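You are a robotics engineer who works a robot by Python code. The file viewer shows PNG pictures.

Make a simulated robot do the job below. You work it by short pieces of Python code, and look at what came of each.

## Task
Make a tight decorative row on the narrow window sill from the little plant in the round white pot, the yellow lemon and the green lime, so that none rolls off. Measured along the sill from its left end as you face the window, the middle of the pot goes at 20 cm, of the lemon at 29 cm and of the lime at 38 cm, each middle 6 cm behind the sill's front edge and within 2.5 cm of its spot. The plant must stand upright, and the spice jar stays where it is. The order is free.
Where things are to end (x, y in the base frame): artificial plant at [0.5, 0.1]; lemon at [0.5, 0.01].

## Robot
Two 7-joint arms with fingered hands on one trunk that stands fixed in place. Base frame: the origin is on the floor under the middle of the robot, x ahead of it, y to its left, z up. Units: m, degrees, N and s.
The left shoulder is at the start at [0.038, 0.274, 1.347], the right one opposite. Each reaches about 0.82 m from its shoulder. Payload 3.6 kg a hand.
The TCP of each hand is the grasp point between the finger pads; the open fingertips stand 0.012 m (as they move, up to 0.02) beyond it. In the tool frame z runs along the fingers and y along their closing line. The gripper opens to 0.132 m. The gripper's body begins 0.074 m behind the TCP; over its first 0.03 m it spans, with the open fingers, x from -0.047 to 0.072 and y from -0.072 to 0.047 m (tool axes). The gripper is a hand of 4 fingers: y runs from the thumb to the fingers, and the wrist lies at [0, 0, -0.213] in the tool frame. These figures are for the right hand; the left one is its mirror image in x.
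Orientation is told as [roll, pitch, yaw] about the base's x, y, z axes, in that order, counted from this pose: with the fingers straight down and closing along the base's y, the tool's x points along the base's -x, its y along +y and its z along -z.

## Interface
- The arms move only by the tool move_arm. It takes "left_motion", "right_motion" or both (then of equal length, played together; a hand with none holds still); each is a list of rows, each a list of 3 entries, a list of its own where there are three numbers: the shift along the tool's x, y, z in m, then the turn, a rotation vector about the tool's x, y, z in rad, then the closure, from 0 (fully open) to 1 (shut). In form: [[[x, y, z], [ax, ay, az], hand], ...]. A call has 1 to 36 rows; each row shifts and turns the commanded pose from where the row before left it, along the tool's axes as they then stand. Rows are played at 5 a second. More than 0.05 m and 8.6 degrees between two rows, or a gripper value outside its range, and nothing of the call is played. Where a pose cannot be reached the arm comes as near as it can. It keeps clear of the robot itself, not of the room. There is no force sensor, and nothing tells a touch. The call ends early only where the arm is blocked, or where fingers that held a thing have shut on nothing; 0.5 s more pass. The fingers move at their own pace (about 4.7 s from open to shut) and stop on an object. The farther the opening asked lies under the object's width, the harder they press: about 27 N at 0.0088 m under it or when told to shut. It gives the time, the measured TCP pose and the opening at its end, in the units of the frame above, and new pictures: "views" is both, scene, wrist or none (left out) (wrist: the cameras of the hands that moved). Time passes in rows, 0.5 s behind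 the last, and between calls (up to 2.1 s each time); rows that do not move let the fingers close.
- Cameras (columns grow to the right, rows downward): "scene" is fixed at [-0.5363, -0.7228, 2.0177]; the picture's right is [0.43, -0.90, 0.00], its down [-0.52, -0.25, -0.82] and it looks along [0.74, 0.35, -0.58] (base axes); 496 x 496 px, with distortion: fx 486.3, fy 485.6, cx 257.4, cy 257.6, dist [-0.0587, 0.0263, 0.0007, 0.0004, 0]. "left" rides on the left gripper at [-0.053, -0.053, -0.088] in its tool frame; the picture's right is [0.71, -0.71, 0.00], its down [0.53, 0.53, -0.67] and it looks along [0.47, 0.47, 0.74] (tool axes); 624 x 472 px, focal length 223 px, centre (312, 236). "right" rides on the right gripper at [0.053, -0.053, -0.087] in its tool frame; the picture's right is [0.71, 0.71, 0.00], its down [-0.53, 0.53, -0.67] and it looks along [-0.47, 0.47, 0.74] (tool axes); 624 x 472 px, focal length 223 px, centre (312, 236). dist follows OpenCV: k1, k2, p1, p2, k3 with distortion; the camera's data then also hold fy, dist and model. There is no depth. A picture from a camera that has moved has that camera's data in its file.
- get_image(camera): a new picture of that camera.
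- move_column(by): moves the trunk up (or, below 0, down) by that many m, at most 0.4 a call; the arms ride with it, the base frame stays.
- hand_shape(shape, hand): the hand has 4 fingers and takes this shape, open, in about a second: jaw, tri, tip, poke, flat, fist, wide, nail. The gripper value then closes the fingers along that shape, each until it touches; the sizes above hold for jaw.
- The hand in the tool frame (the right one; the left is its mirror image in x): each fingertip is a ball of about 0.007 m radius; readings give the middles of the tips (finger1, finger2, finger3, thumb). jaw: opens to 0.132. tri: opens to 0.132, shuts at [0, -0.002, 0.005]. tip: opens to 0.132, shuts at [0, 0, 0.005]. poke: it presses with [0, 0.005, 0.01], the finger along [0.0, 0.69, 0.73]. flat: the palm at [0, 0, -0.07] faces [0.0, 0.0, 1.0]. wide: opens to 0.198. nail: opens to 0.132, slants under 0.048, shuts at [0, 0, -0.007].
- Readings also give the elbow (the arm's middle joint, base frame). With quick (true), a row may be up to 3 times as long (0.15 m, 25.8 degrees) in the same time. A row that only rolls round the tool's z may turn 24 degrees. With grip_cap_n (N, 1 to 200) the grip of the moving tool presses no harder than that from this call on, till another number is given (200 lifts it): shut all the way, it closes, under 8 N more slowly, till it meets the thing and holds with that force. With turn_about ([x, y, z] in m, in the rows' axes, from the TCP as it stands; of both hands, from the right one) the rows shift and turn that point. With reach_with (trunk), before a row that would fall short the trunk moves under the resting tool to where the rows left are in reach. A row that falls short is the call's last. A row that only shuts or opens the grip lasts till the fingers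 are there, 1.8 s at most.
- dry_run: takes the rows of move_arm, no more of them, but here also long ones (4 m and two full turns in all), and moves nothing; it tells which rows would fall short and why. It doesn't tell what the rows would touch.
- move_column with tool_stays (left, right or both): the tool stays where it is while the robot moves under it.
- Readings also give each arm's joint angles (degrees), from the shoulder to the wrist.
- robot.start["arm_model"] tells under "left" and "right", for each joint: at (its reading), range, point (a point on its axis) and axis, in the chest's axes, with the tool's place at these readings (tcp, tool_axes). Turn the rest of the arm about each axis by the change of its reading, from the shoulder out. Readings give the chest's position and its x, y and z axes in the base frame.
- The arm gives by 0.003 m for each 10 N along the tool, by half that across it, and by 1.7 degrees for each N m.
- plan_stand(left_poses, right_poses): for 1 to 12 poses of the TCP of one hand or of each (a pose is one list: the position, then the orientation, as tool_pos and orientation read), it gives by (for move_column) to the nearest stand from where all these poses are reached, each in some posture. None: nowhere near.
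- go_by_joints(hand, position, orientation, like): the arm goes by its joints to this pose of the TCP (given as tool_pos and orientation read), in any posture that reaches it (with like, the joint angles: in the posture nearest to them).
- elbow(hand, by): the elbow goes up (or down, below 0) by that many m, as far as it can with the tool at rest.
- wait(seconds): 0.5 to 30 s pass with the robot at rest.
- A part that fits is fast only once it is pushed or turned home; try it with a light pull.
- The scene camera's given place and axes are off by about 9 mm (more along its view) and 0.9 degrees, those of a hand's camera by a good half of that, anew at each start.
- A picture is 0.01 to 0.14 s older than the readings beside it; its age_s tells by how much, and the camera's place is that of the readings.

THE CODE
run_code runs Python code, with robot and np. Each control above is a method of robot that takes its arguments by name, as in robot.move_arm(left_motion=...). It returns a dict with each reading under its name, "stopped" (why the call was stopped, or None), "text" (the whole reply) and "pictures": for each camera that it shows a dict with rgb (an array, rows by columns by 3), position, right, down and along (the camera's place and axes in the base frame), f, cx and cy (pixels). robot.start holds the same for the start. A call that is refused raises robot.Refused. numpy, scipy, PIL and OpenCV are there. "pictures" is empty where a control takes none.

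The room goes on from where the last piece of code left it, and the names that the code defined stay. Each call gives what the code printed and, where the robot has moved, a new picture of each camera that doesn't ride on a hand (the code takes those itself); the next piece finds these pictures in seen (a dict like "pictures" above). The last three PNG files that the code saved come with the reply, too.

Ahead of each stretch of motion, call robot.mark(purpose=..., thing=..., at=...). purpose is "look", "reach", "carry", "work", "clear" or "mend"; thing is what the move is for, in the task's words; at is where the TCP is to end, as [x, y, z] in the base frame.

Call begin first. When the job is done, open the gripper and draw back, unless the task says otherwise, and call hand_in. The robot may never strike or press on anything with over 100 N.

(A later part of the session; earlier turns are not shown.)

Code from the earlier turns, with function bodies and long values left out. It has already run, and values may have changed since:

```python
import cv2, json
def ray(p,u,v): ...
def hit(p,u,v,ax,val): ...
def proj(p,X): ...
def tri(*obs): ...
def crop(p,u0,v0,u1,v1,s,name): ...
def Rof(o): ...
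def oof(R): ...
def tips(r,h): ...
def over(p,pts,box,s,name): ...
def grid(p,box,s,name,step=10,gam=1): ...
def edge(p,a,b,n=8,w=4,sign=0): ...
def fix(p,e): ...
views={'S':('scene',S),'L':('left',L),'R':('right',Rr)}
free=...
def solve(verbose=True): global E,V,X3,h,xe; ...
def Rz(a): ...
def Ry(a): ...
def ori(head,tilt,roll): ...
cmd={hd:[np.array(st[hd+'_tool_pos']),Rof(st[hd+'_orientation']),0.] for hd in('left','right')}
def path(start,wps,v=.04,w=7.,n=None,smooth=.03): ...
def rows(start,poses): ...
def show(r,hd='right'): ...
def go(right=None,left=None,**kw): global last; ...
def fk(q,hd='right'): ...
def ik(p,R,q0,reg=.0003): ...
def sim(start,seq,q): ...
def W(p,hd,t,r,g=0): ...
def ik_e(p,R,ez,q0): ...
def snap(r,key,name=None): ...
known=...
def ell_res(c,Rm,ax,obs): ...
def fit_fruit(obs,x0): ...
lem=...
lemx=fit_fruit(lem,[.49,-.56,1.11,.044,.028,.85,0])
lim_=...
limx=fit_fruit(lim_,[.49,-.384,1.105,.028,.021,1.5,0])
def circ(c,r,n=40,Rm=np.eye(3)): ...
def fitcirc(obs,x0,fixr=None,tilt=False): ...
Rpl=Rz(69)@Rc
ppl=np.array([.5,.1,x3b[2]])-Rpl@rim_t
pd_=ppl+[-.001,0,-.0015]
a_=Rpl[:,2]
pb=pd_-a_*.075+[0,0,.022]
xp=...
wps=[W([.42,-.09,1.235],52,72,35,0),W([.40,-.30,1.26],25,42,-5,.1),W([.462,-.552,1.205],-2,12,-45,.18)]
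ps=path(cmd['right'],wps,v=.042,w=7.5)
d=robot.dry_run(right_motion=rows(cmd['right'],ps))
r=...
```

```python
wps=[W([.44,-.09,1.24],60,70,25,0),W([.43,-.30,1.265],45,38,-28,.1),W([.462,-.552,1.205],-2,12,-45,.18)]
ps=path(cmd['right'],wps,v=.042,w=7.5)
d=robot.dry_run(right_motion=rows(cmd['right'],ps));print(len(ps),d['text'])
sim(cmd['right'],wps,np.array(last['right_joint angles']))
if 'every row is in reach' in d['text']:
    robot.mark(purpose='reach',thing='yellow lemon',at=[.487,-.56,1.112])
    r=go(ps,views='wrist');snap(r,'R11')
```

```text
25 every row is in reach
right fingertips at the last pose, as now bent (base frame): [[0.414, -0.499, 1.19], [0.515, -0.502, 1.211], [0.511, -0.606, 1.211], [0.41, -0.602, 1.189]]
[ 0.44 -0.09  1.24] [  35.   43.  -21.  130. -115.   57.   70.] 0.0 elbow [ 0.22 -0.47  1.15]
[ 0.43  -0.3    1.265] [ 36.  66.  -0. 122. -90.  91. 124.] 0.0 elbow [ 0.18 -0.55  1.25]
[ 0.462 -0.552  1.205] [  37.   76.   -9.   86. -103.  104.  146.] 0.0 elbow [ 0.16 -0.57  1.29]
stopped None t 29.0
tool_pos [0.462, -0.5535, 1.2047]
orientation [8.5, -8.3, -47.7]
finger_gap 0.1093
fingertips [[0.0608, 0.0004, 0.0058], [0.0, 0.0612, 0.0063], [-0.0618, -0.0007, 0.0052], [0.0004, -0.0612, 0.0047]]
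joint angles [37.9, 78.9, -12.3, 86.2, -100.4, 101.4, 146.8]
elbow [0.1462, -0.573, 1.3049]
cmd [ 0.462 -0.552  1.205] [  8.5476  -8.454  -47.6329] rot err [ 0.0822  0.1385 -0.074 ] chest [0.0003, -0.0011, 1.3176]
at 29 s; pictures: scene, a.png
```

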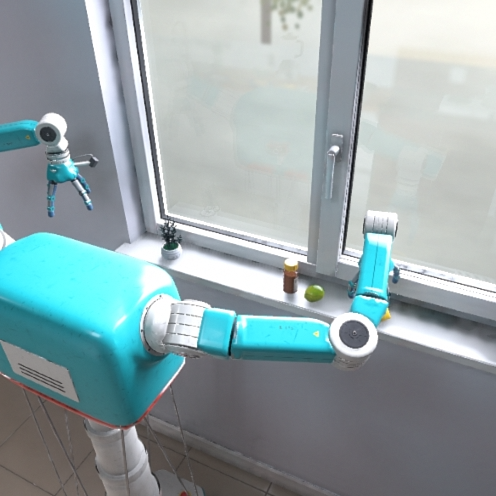

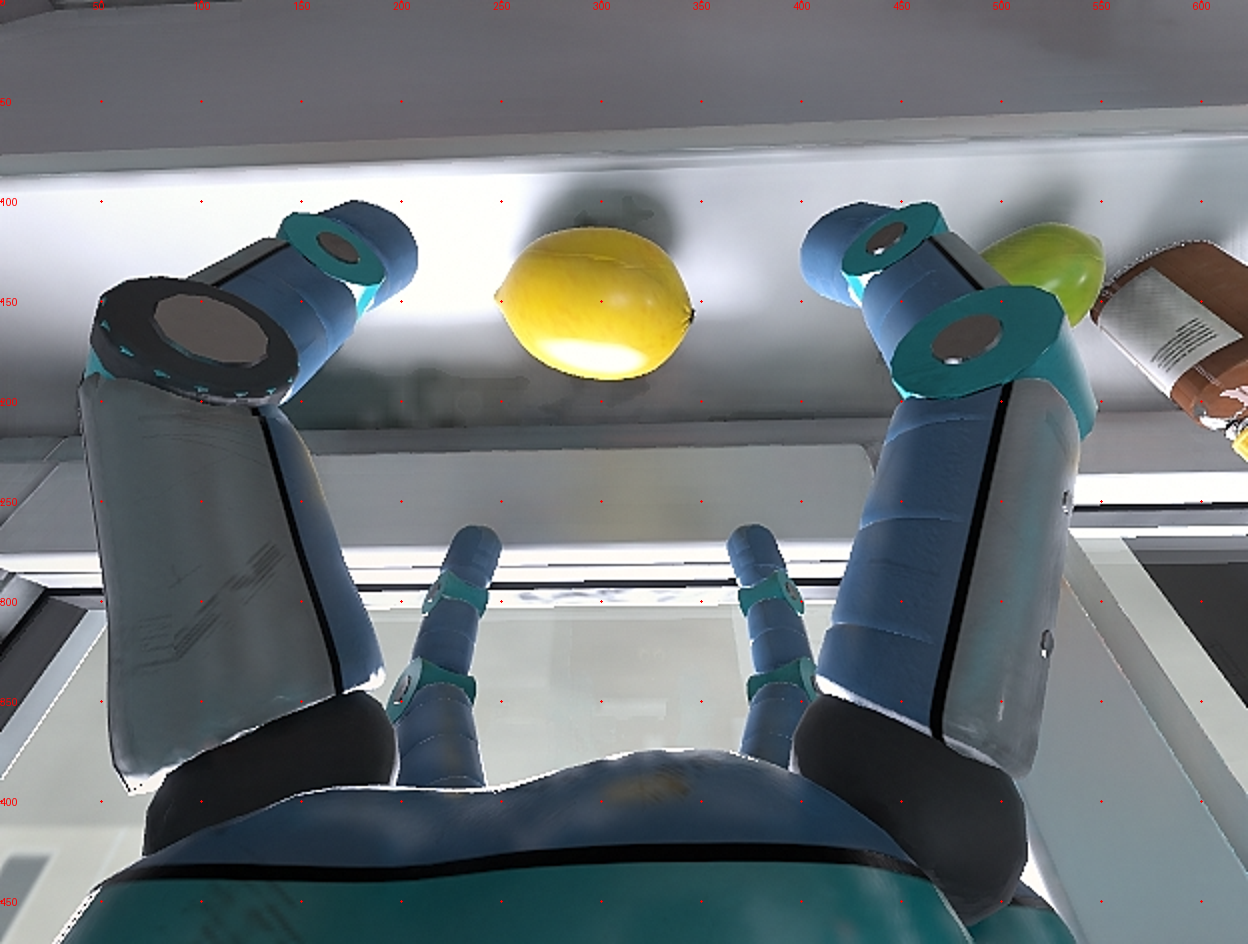

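```python
free['ltip'].append(('R11',246,147.5,1));free['lstem'].append(('R11',345.5,157.5,1));free['sj'].append(('R11',431.5,221.5,1.5))
free['wc']+=[('R7',388,116.5,1.5),('R10',376,100,1.5)];free['fc']+=[('R7',352,102,2),('R10',346,85,2)]
t2=tips(last,'left');print(proj(V['R10'],t2))
known+=[('R10',t2[0],(217,237),1),('R10',t2[1],(237,262),1)]
solve()
def outline(p,box,kind,n=24):
    hsv=cv2.cvtColor(p['rgb'],cv2.COLOR_RGB2HSV);lo,hi={'y':(15,33),'g':(30,55)}[kind]
    m=((hsv[...,0]>=lo)&(hsv[...,0]<=hi)&(hsv[...,1]>100)&(hsv[...,2]>35)).astype(np.uint8);k=np.zeros_like(m);k[box[1]:box[3],box[0]:box[2]]=1
    c=max(cv2.findContours(m*k,cv2.RETR_EXTERNAL,cv2.CHAIN_APPROX_NONE)[0],key=cv2.contourArea)
    c=cv2.convexHull(c)[:,0].astype(float);d=c-c.mean(0);c+=.3*d/np.linalg.norm(d,axis=1)[:,None]
    return c[np.unique(np.linspace(0,len(c)-1,n).astype(int))]
o11=outline(views['R11'][1],(255,105,350,195),'y')
lemx=fit_fruit(lem+[('R11',o11)],lemx);limx=fit_fruit(lim_,limx)
print([hit(V['R11'],*uv,0,.58) for uv in[(200,215),(400,209)]],[hit(V['R7'],*uv,0,.58) for uv in[(538,1),(405,103)]],[hit(V['R2'],*uv,0,.58) for uv in[(391,100),(366,245)]])
```

```text
[[217.6946 238.3588]
 [237.1249 262.2778]
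 [228.5036 314.0547]
 [203.6891 301.5586]]
{'scene': array([-0.0019,  0.0124,  0.0234, -0.0122, -0.0165,  0.0068]), 'left': array([ 0.0004, -0.0012, -0.0026, -0.0065, -0.009 , -0.0032]), 'right': array([-0.0004,  0.001 ,  0.0097, -0.0061,  0.0146,  0.0007])}
[ 0.4399  1.0813 -0.0006  0.0671  0.0066 -0.0125]
{'btn': array([ 0.177 , -0.0383,  0.2446]), 'a1': array([0.1823, 0.1197, 0.2485]), 'a2': array([ 0.1266, -0.1484,  0.2457]), 'lime': array([ 0.4946, -0.3838,  1.1004]), 'wc': array([0.5832, 0.2731, 1.0821]), 'fc': array([0.5845, 0.2226, 1.1293]), 'ltip': array([ 0.4848, -0.6075,  1.1009]), 'lstem': array([ 0.4964, -0.5229,  1.1009]), 'sj': array([ 0.5618, -0.4276,  1.1231]), 'sc': array([ 0.5671, -0.3603,  1.1204]), 'si': array([ 0.5668, -0.424 ,  1.1776]), 'gk': array([ 0.5994, -0.4271,  1.1833]), 'jar': array([ 0.5049, -0.3055,  1.1779])}
sd
[0.0064 0.0065 0.0028 0.005  0.0046 0.002  0.0007 0.0009 0.001  0.0039
 0.0046 0.0042 0.0004 0.0009 0.0009 0.0033 0.0028 0.0025 0.0009 0.0022
 0.0036 0.0007 0.0005 0.001 ]
[('ps', array([-0.2,  1.4,  1.2, -0.8, -1. ,  0.4])), ('pr', array([-0.1,  0.2,  0.8, -0.7,  1.6,  0.1])), ('R', array([-0.9, -1.4])), ('S', array([-0. ,  1.7])), ('limeR1', array([1.5, 0.2])), ('sjS', array([1.4, 0.8])), ('lineR', array([ 1.3,  1.4,  1.4, -0. ,  0.1,  0.2,  0.3,  0.4,  0.4])), ('discL', array([1.5, 0.4]))]
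[ 0.487  -0.5612  1.1082  0.0388  0.0299  0.8447 -0.0243] bottom 1.0782752374039009 rms 1.6711932587726321
[ 0.4907 -0.383   1.1037  0.0306  0.0232  1.3067  0.0864] bottom 1.0804952985470795 rms 0.9983409576009066
[array([ 0.58  , -0.6914,  1.0891]), array([ 0.58  , -0.448 ,  1.0872])] [array([0.58  , 0.101 , 1.0923]), array([0.58  , 0.2113, 1.0896])] [array([ 0.58  , -0.7438,  1.0858]), array([ 0.58  , -0.6222,  1.0877])]
at 29 s; pictures: none, as the robot has not moved
```

```python
G=W([.487,-.5615,1.111],-6,8,-45,.22)
ps=path(cmd['right'],[G],v=.02)+[[G[0],G[1],.35],[G[0],G[1],1.]]
r=go(ps,views='wrist',grip_cap_n=10);snap(r,'R12');print(tips(r,'right'))
```

```text
stopped None t 33.2
tool_pos [0.4869, -0.5617, 1.1106]
orientation [5.8, -5.7, -51.4]
finger_gap 0.0599
fingertips [[0.0355, 0.0, 0.0047], [-0.0001, 0.0345, 0.0045], [-0.0361, 0.0005, 0.0056], [0.0002, -0.0365, 0.0047]]
joint angles [37.3, 70.9, -19.7, 77.5, -107.5, 94.9, 146.2]
elbow [0.1717, -0.5583, 1.2645]
cmd [ 0.487  -0.5615  1.111 ] [  5.6753  -5.6476 -51.2802] rot err [ 0.0366 -0.1296 -0.1075] chest [0.0001, -0.0012, 1.3176]
[[ 0.4655 -0.5342  1.1024]
 [ 0.5142 -0.5402  1.1096]
 [ 0.5105 -0.5895  1.1087]
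 [ 0.4593 -0.5846  1.1023]]
at 33 s; pictures: scene, a.png
```

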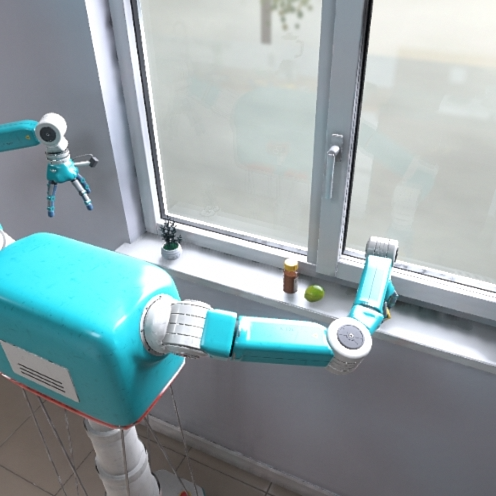

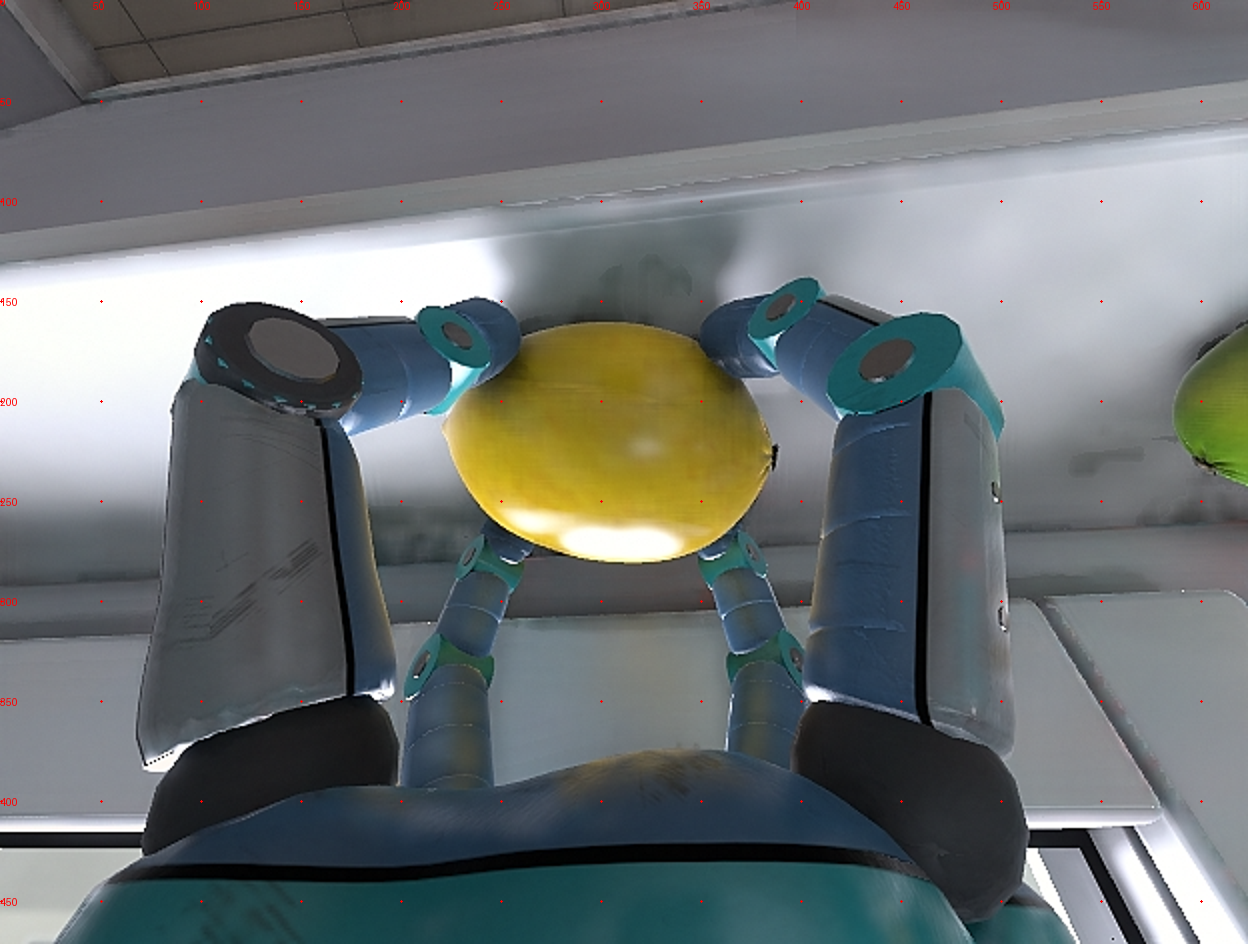

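```python
robot.mark(purpose='carry',thing='yellow lemon',at=[.5,.01,1.111])
wps=[W([.478,-.555,1.17],-3,8,-45,1),W([.43,-.43,1.228],20,8,-45,1),W([.425,-.25,1.235],50,8,-45,1),W([.485,-.04,1.20],86,8,-45,1),W([.499,.007,1.155],90,8,-45,1),W([.4995,.01,1.123],90,8,-45,1)]
ps=path(cmd['right'],wps,v=.036,smooth=.025)
d=robot.dry_run(right_motion=rows(cmd['right'],ps));print(len(ps),d['text'])
sim(cmd['right'],wps,np.array(last['right_joint angles']))
print(np.array([p-R[:,2]*.213 for p,R,_ in ps])[3:14])
if 'every row is in reach' in d['text']:
    r=go(ps[:3],views='wrist');snap(r,'R13','b.png')
    if r['right_finger_gap']>.054:
        r=go(ps[3:],views='wrist');snap(r,'R14')
```

```text
22 every row is in reach
right fingertips at the last pose, as now bent (base frame): [[0.475, -0.014, 1.115], [0.476, 0.035, 1.122], [0.526, 0.036, 1.123], [0.526, -0.015, 1.115]]
[ 0.478 -0.555  1.17 ] [  42.   74.  -18.   80. -104.  102.  145.] 0.0 elbow [ 0.17 -0.56  1.29]
[ 0.43  -0.43   1.228] [ 45.  75. -15. 104. -92. 111. 149.] 0.0 elbow [ 0.18 -0.56  1.3 ]
[ 0.425 -0.25   1.235] [ 62.  55. -28. 112. -90. 115. 149.] 0.0 elbow [ 0.28 -0.48  1.29]
[ 0.485 -0.04   1.2  ] [  79.   23.  -45.   81. -101.  106.  117.] 0.0 elbow [ 0.35 -0.3   1.3 ]
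[0.499 0.007 1.155] [  80.   15.  -50.   70. -105.  100.  109.] 0.0 elbow [ 0.35 -0.26  1.29]
[0.4995 0.01   1.123 ] [  77.   14.  -52.   69. -107.   97.  109.] 0.0 elbow [ 0.35 -0.26  1.27]
[[ 0.4333 -0.5179  1.3991]
 [ 0.4221 -0.4905  1.4132]
 [ 0.4112 -0.463   1.4271]
 [ 0.4035 -0.4341  1.4375]
 [ 0.4024 -0.4023  1.4405]
 [ 0.4029 -0.3696  1.4419]
 [ 0.4037 -0.3369  1.4433]
 [ 0.4048 -0.3039  1.4446]
 [ 0.4085 -0.2711  1.4444]
 [ 0.4187 -0.239   1.44  ]
 [ 0.4308 -0.207   1.4344]]
stopped None t 34.2
tool_pos [0.4727, -0.5434, 1.1714]
orientation [5.7, -6.1, -46.5]
finger_gap 0.0599
fingertips [[0.0355, 0.0, 0.0047], [-0.0001, 0.0345, 0.0045], [-0.0361, 0.0005, 0.0056], [0.0002, -0.0365, 0.0047]]
joint angles [40.7, 74.9, -17.9, 83.0, -102.9, 101.6, 146.0]
elbow [0.1704, -0.5642, 1.2914]
cmd [ 0.474  -0.5437  1.1725] [  5.6753  -5.6476 -46.2938] rot err [-0.3106 -0.3298 -0.2037] chest [-0.0001, -0.0008, 1.3176]
stopped None t 38.5
tool_pos [0.4991, 0.0102, 1.1239]
orientation [5.8, -5.9, 44.4]
finger_gap 0.0595
fingertips [[0.0355, 0.0, 0.0047], [-0.0001, 0.0345, 0.0045], [-0.0361, 0.0005, 0.0056], [0.0002, -0.0365, 0.0047]]
joint angles [83.2, 19.0, -63.1, 70.3, -95.6, 89.1, 111.0]
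elbow [0.3508, -0.2657, 1.3024]
cmd [0.4995 0.01   1.123 ] [ 5.6753 -5.6476 44.7198] rot err [ 0.2655 -0.0927 -0.3073] chest [0.0016, -0.0004, 1.3166]
at 38 s; pictures: scene, b.png, a.png
```

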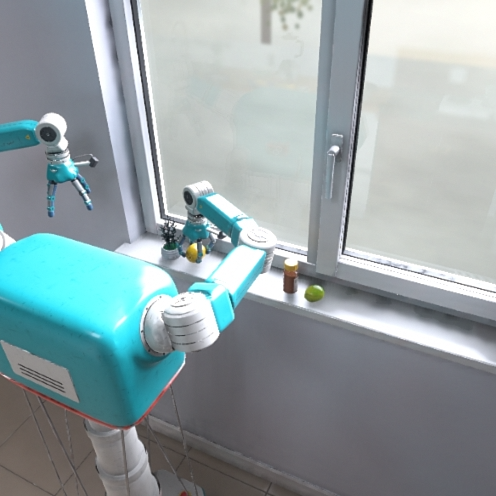

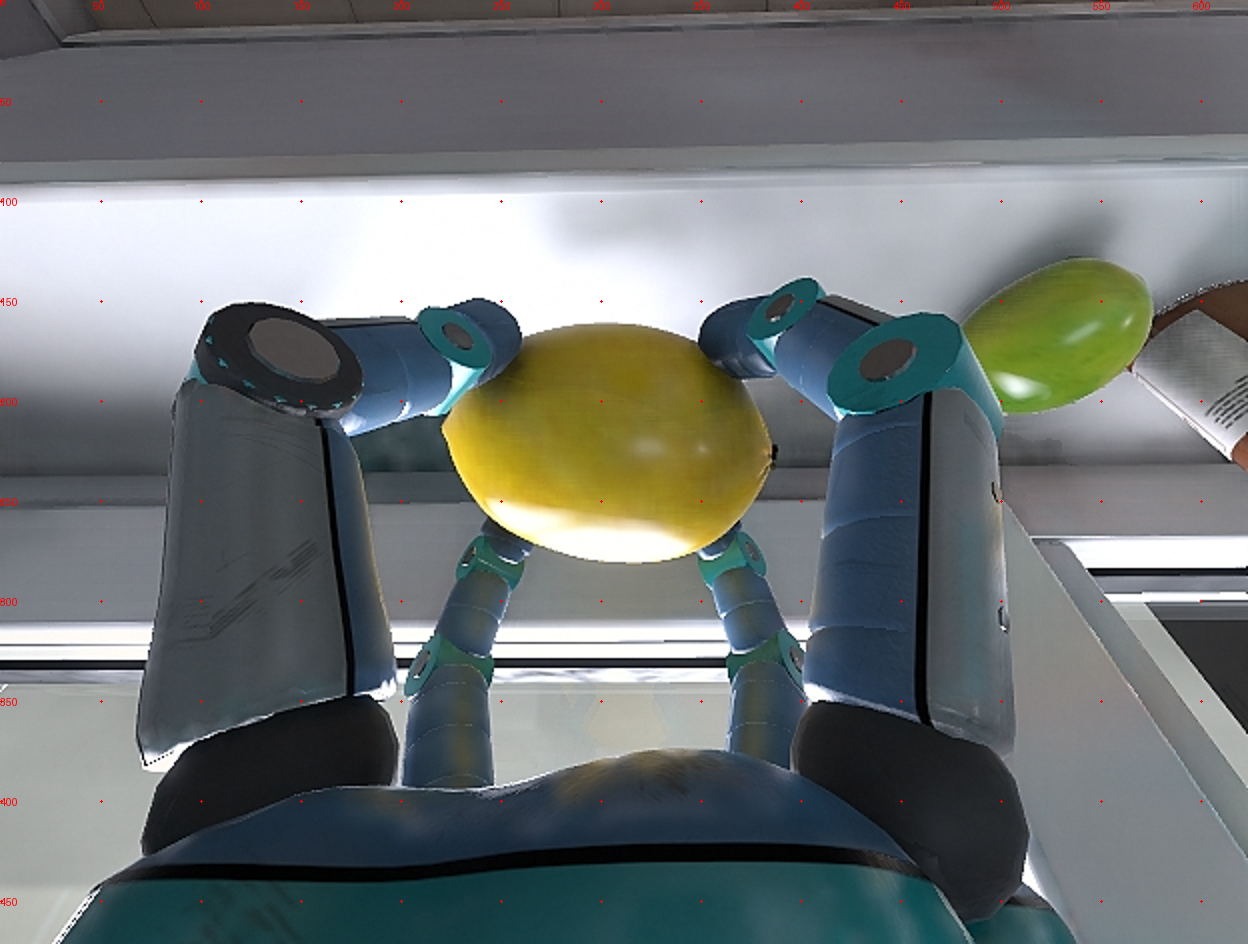

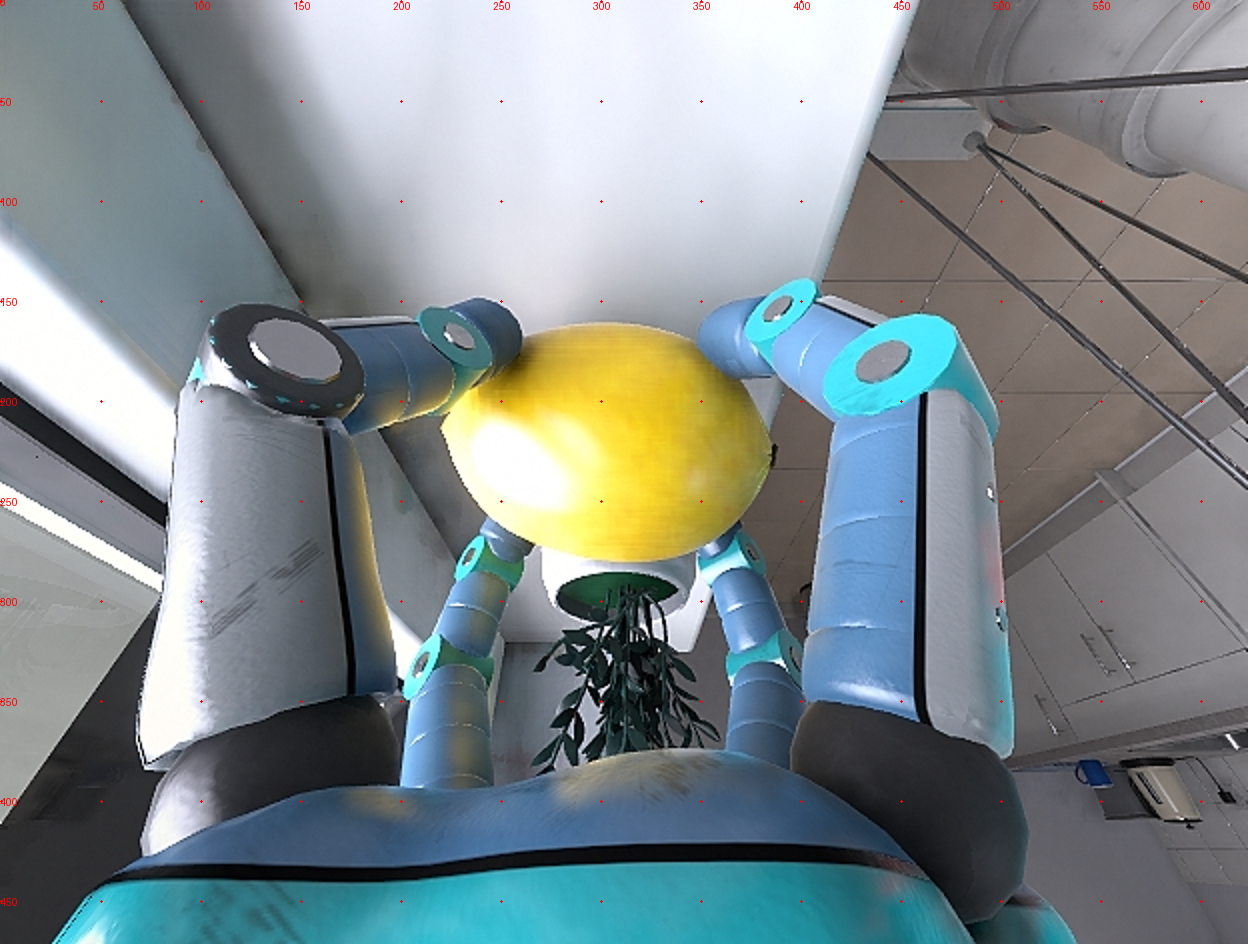

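```python
print(proj(V['R12'],[X3['lstem'],X3['ltip']]))
G=W([.4995,.01,1.1085],90,8,-45,1)
r=go(path(cmd['right'],[G],n=5),views='wrist');snap(r,'R15')
```

```text
[[385.5496 220.3058]
 [222.5358 217.102 ]]
stopped None t 40.0
tool_pos [0.502, 0.0101, 1.1102]
orientation [5.9, -5.9, 44.3]
finger_gap 0.0595
fingertips [[0.0355, 0.0, 0.0047], [-0.0001, 0.0345, 0.0045], [-0.0361, 0.0005, 0.0056], [0.0002, -0.0365, 0.0047]]
joint angles [82.1, 18.6, -63.8, 69.7, -96.3, 87.9, 110.4]
elbow [0.3538, -0.2656, 1.3009]
cmd [0.4995 0.01   1.1085] [ 5.6753 -5.6476 44.7198] rot err [ 0.3364 -0.0232 -0.3972] chest [0.0015, -0.0005, 1.3166]
at 40 s; pictures: scene, a.png
```

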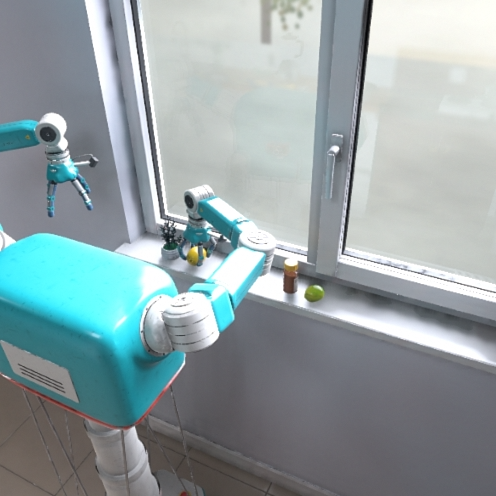

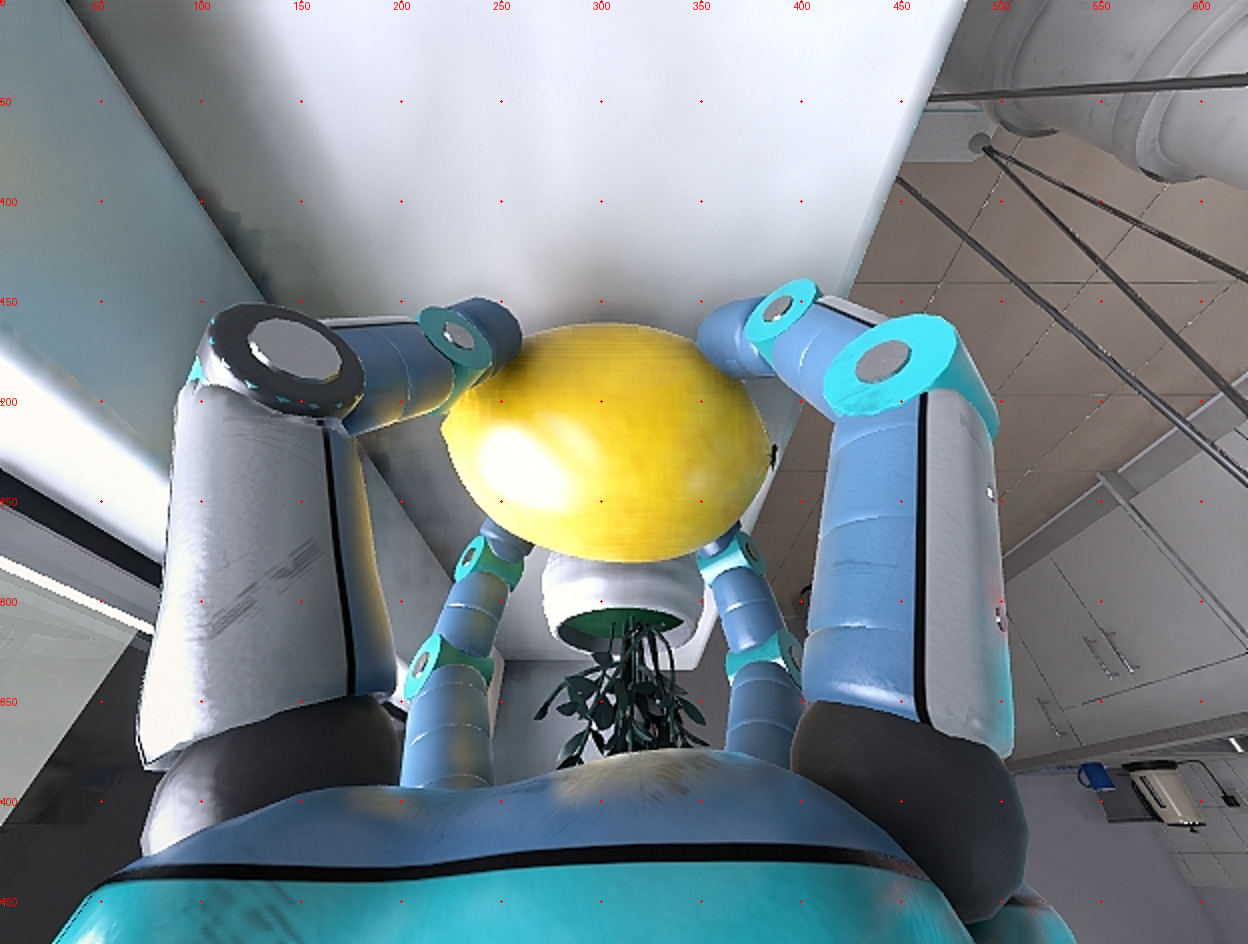

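```python
robot.mark(purpose='clear',thing='yellow lemon',at=[.497,0,1.17])
p0=G[0]+[0,0,-.001]
r=go([[p0,G[1],g_] for g_ in(.6,.53,.46,.4,.34)],views='wrist');snap(r,'R16');print(tips(r,'right'))
```

```text
stopped None t 41.9
tool_pos [0.5007, 0.0103, 1.1094]
orientation [5.9, -5.9, 44.3]
finger_gap 0.0848
fingertips [[0.0499, -0.0002, 0.0051], [-0.0003, 0.0499, 0.0052], [-0.0503, 0.0002, 0.0055], [-0.0007, -0.0492, 0.0046]]
joint angles [82.0, 18.6, -63.9, 69.7, -96.4, 87.8, 110.4]
elbow [0.3541, -0.2665, 1.2966]
cmd [0.4995 0.01   1.1075] [ 5.6753 -5.6476 44.7198] rot err [ 0.3364 -0.0232 -0.3972] chest [0.0015, -0.0004, 1.3166]
[[ 0.4653 -0.0238  1.0992]
 [ 0.4659  0.0464  1.1094]
 [ 0.5364  0.0462  1.1091]
 [ 0.5358 -0.0232  1.0999]]
at 42 s; pictures: scene, a.png
```

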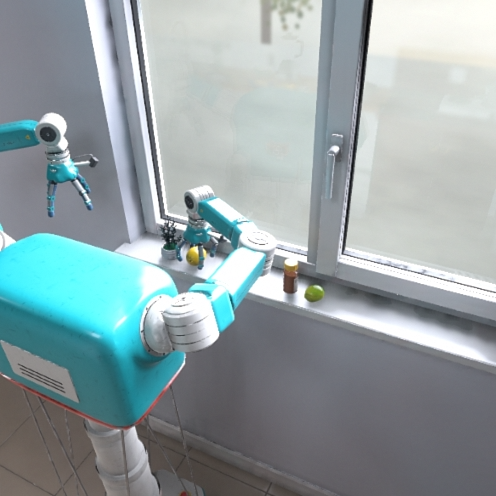

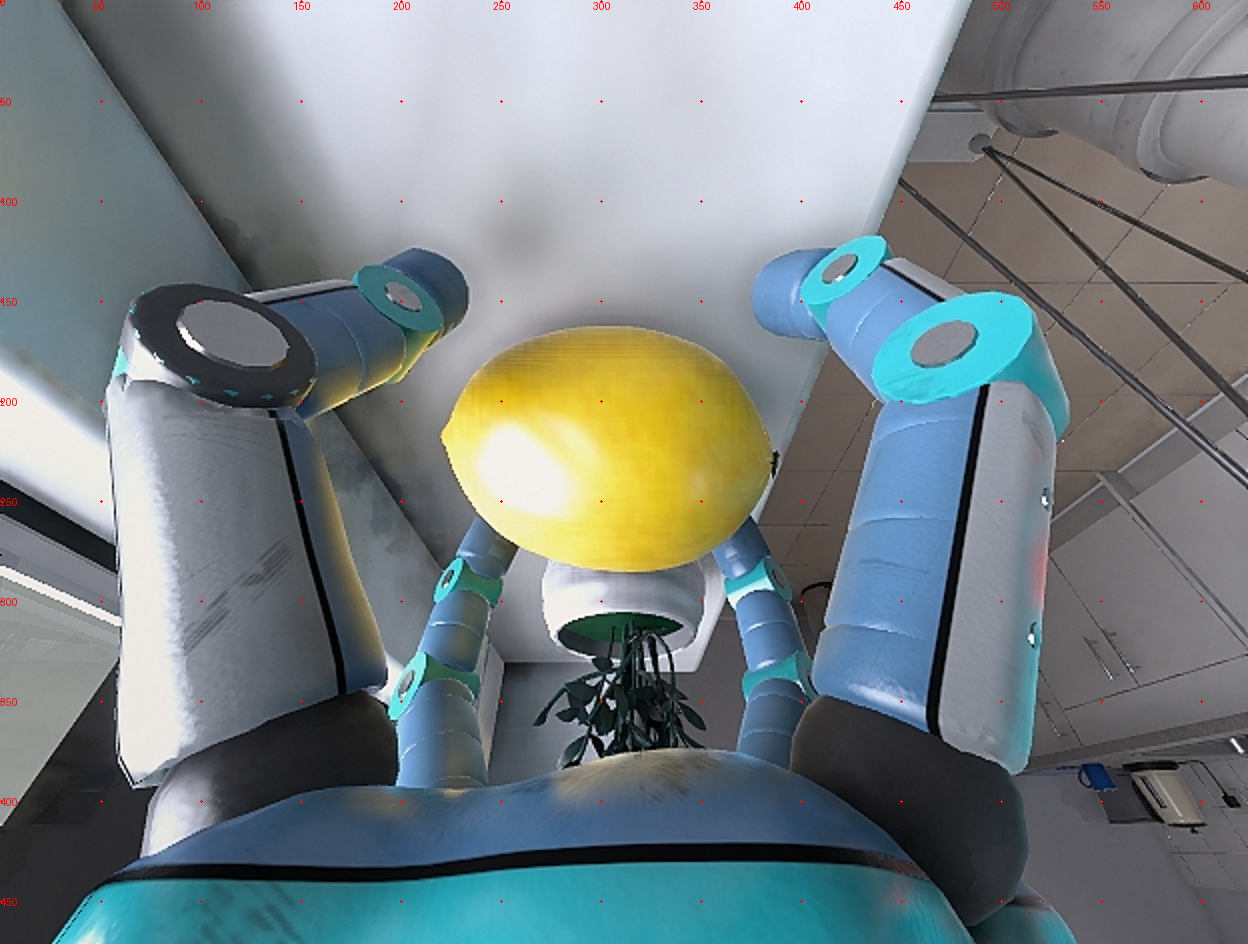

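```python
a=tri((V['R12'],602,231),(V['R1'],348,346));b=tri((V['R'],201,163),(V['R11'],548,120),(V['R13'],570,138));print(a,b,np.degrees(np.arctan2(*(b[0]-a[0])[[1,0]])))
o13=[(485,157),(500,145),(520,134),(542,128.5),(560,131),(575.5,152),(573,170),(560,186),(540,199),(515,205.5),(502,205)]
limx=fit_fruit(lim_+[('R13',o13),('R12',[(586,205),(592,188),(605,174),(592,224),(620,241)])],limx)
```

```text
(array([ 0.4955, -0.4296,  1.1169]), [np.float64(0.0007632986748839105), np.float64(0.0007632986748838952)]) (array([ 0.4743, -0.3592,  1.0903]), [np.float64(0.0008680014264389004), np.float64(0.0009783600900987286), np.float64(0.0011058337722048193)]) 106.74688308651896
[ 0.4926 -0.3844  1.1004  0.0303  0.0246  1.1706  0.214 ] bottom 1.0757951681304008 rms 1.7379708793552573
at 42 s; pictures: none, as the robot has not moved
```

```python
wps=[W([.497,-.001,1.175],90,8,-45,.34),W([.44,-.17,1.235],60,10,-15,.32),W([.445,-.35,1.23],38,11,4,.32),W([.468,-.395,1.19],35,11,7,.32)]
ps=path(cmd['right'],wps,v=.036,smooth=.03)
d=robot.dry_run(right_motion=rows(cmd['right'],ps));print(len(ps),d['text'])
if 'every row is in reach' in d['text']:
    robot.mark(purpose='reach',thing='green lime',at=[.491,-.384,1.108])
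    r=go(ps,views='wrist');snap(r,'R17')
```

```text
16 every row is in reach
right fingertips at the last pose, as now bent (base frame): [[0.432, -0.427, 1.176], [0.435, -0.357, 1.184], [0.505, -0.362, 1.195], [0.502, -0.432, 1.186]]
stopped None t 45.5
tool_pos [0.4672, -0.3968, 1.1893]
orientation [-0.9, -10.9, 41.7]
finger_gap 0.0877
fingertips [[0.0507, 0.0008, 0.0052], [0.0002, 0.0513, 0.0051], [-0.0511, 0.0001, 0.0052], [-0.0003, -0.0511, 0.0051]]
joint angles [58.7, 80.3, -43.0, 100.9, -85.2, 90.1, 82.7]
elbow [0.1853, -0.5567, 1.3445]
cmd [ 0.468 -0.395  1.19 ] [ -1.357  -10.917   42.1297] rot err [ 0.3226  0.3124 -0.3432] chest [0.0018, -0.0003, 1.3139]
at 46 s; pictures: scene, a.png
```

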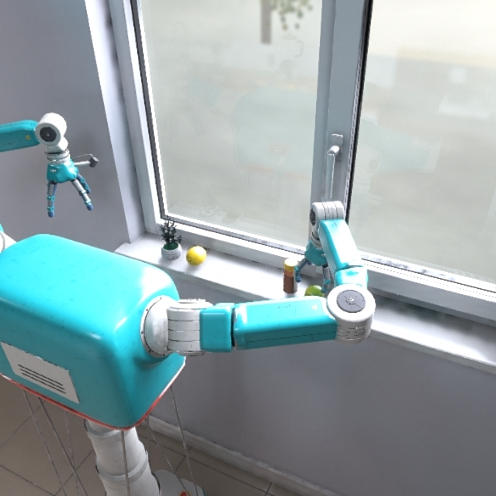

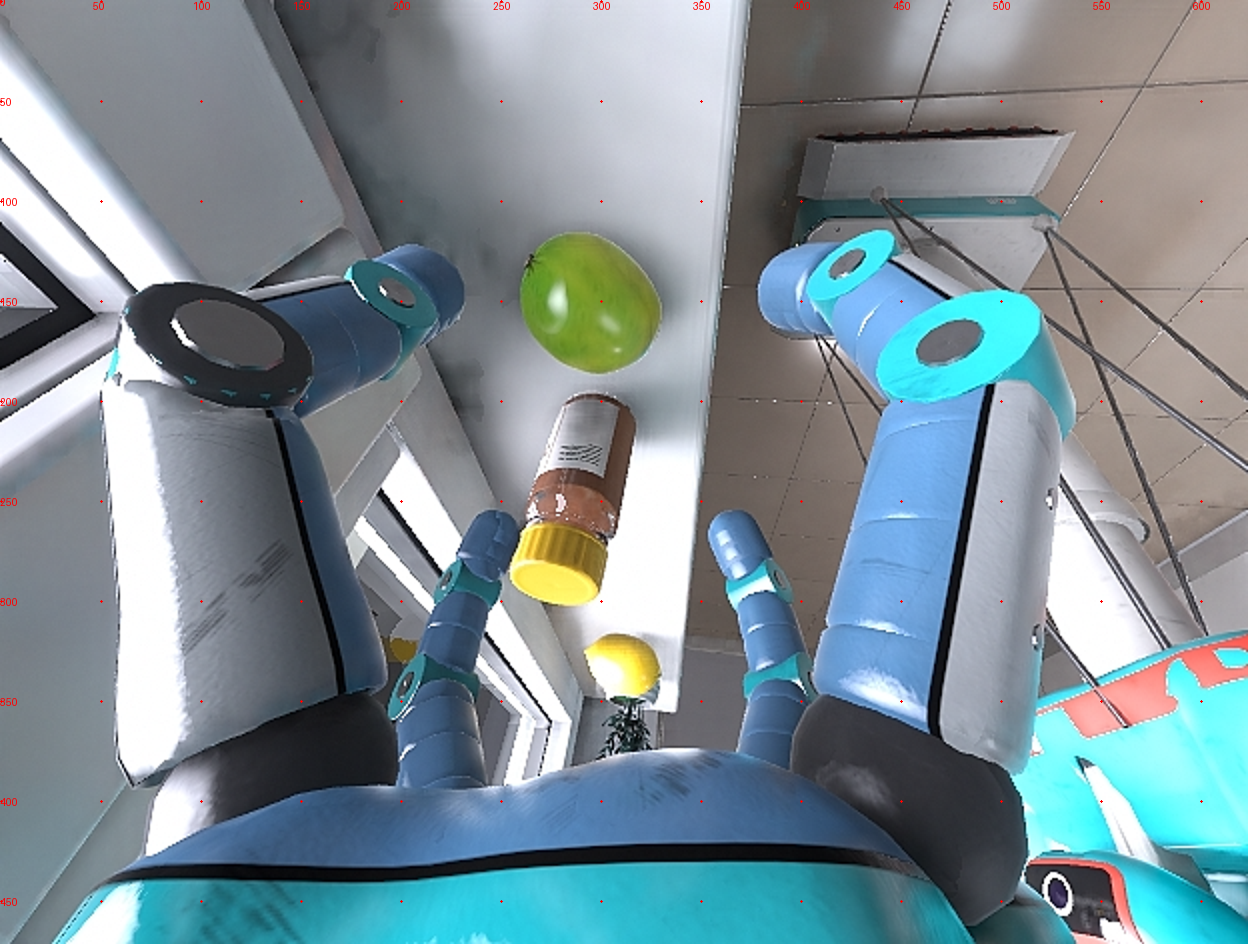

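```python
g=robot.get_image(camera='right');snap(g,'R17')
o17=outline(views['R17'][1],(250,105,340,192),'g')
limx=fit_fruit(lim_+[('R17',o17)],limx);fit_fruit(lim_+[('R17',o17),('R13',o13)],limx)
print('stem',tri((V['R17'],264.5,131),(V['R1'],348,346),(V['R12'],602,231)))
print('jar',tri((V['R17'],277,290),(V['S'],290.5,261.7),(V['R'],204.7,226.7)))
print('sc',tri((V['R17'],196,207),(V['R1'],329,334.5)),'sj',tri((V['R17'],171,113),(V['R12'],520,298)))
```

```text
[ 0.4913 -0.3851  1.1026  0.0304  0.0234  1.189   0.2653] bottom 1.0792142935015825 rms 1.1997947059835814
[ 0.4915 -0.3848  1.1014  0.0307  0.0236  1.186   0.3024] bottom 1.0777886642372485 rms 1.2812243006411803
stem (array([ 0.5101, -0.4066,  1.1081]), [np.float64(0.0008945888359539739), np.float64(0.0022386089833838856), np.float64(0.003004195606733888)])
jar (array([ 0.5016, -0.3066,  1.1805]), [np.float64(0.0011186747556347306), np.float64(0.0011736482892178012), np.float64(0.0008195827308858834)])
sc (array([ 0.5883, -0.3351,  1.1159]), [np.float64(0.003764920987120941), np.float64(0.003764920987120955)]) sj (array([ 0.5691, -0.4216,  1.1174]), [np.float64(0.0006848681716003311), np.float64(0.0006848681716003535)])
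at 46 s; pictures: a.png
```

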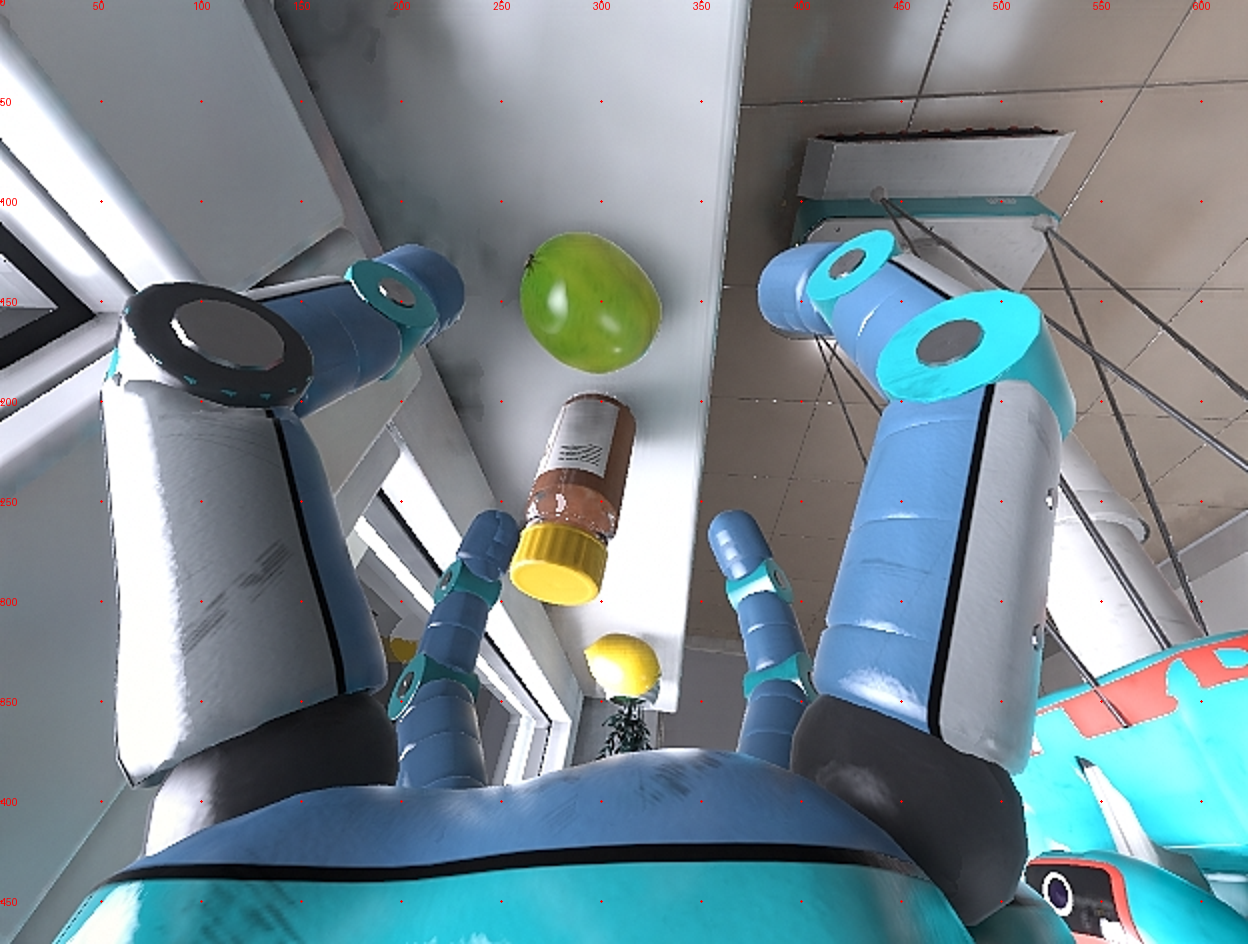

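```python
G=W([.4908,-.3845,1.1085],35,8,3,.38)
ps=path(cmd['right'],[W([.485,-.388,1.15],35,9,4,.35),G],v=.018)+[[G[0],G[1],.48],[G[0],G[1],1.]]
r=go(ps,views='wrist',grip_cap_n=9);snap(r,'R18');print(tips(r,'right'))
```

```text
stopped None t 49.6
tool_pos [0.4915, -0.3837, 1.1086]
orientation [-0.1, -8.2, 38.0]
finger_gap 0.0495
fingertips [[0.0305, 0.0005, 0.0054], [-0.0005, 0.0315, 0.0052], [-0.0251, -0.0001, 0.0038], [0.0001, -0.0317, 0.0049]]
joint angles [55.6, 72.0, -48.6, 95.9, -93.4, 85.6, 86.1]
elbow [0.2103, -0.5375, 1.3036]
cmd [ 0.4908 -0.3845  1.1085] [-0.4214 -7.989  38.0294] rot err [0.3807 0.0297 0.0158] chest [0.0019, -0.0002, 1.3139]
[[ 0.468  -0.4014  1.0989]
 [ 0.4731 -0.3581  1.1035]
 [ 0.5116 -0.3682  1.1084]
 [ 0.5115 -0.4083  1.1038]]
at 50 s; pictures: scene, a.png
```

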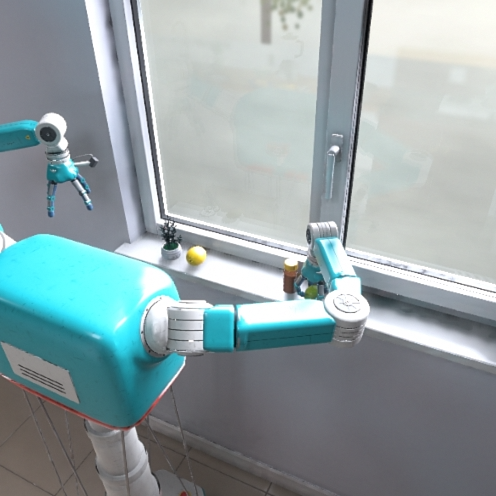

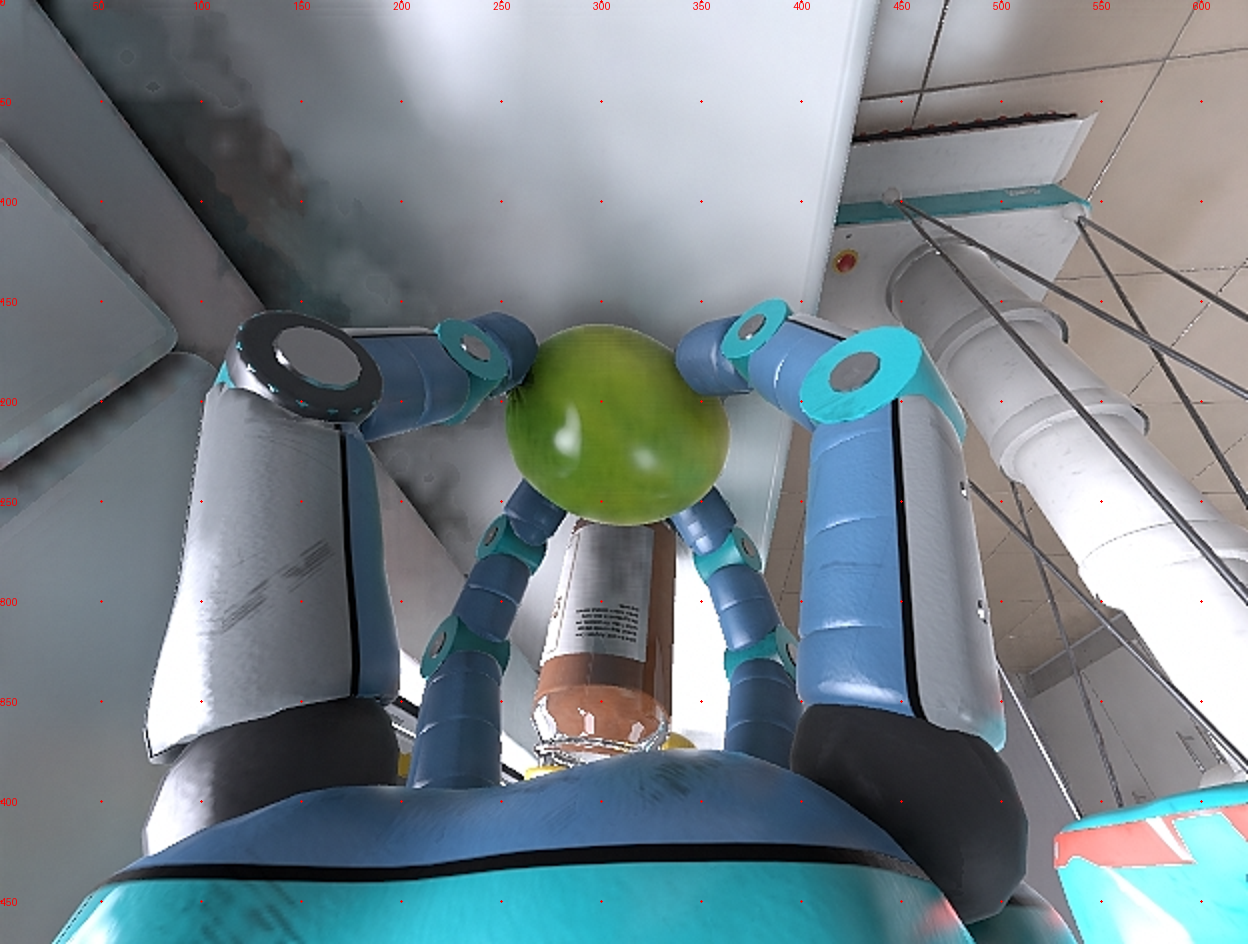

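```python
robot.mark(purpose='carry',thing='green lime',at=[.5,-.08,1.107])
wps=[W([.472,-.393,1.155],35,8,3,1),W([.44,-.375,1.215],37,8,3,1),W([.44,-.26,1.228],42,8,3,1),W([.49,-.115,1.19],48,8,3,1),W([.499,-.083,1.15],48,8,3,1),W([.5,-.0795,1.119],48,8,3,1)]
ps=path(cmd['right'],wps,v=.032,smooth=.03)
d=robot.dry_run(right_motion=rows(cmd['right'],ps));print(len(ps),d['text'])
if 'every row is in reach' in d['text']:
    r=go(ps[:3],views='wrist');snap(r,'R19','b.png')
    if r['right_finger_gap']>.044:
        r=go(ps[3:],views='wrist');snap(r,'R20')
```

```text
17 every row is in reach
right fingertips at the last pose, as now bent (base frame): [[0.482, -0.102, 1.111], [0.477, -0.059, 1.115], [0.516, -0.06, 1.12], [0.525, -0.099, 1.115]]
stopped None t 50.7
tool_pos [0.467, -0.391, 1.1668]
orientation [-0.3, -8.1, 38.2]
finger_gap 0.0497
fingertips [[0.0278, 0.0001, 0.0049], [-0.0005, 0.0315, 0.0052], [-0.0251, -0.0001, 0.0038], [0.0001, -0.0317, 0.0049]]
joint angles [58.4, 77.7, -45.0, 101.0, -87.6, 91.0, 88.0]
elbow [0.1962, -0.5516, 1.3355]
cmd [ 0.466  -0.3891  1.1659] [-0.4214 -7.989  38.437 ] rot err [ 0.1632 -0.0126 -0.22  ] chest [0.0016, -0.0002, 1.3139]
stopped None t 54.0
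tool_pos [0.5006, -0.0789, 1.1184]
orientation [-0.2, -8.2, 50.9]
finger_gap 0.0489
fingertips [[0.0278, 0.0001, 0.0049], [-0.0005, 0.0315, 0.0052], [-0.0254, 0.0001, 0.0051], [0.0001, -0.0317, 0.0049]]
joint angles [76.5, 33.2, -60.7, 87.9, -100.8, 90.7, 106.2]
elbow [0.3418, -0.3547, 1.2952]
cmd [ 0.5    -0.0795  1.119 ] [-0.4214 -7.989  51.0294] rot err [ 0.302   0.0374 -0.0983] chest [0.002, -0.0002, 1.3139]
at 54 s; pictures: scene, b.png, a.png
```

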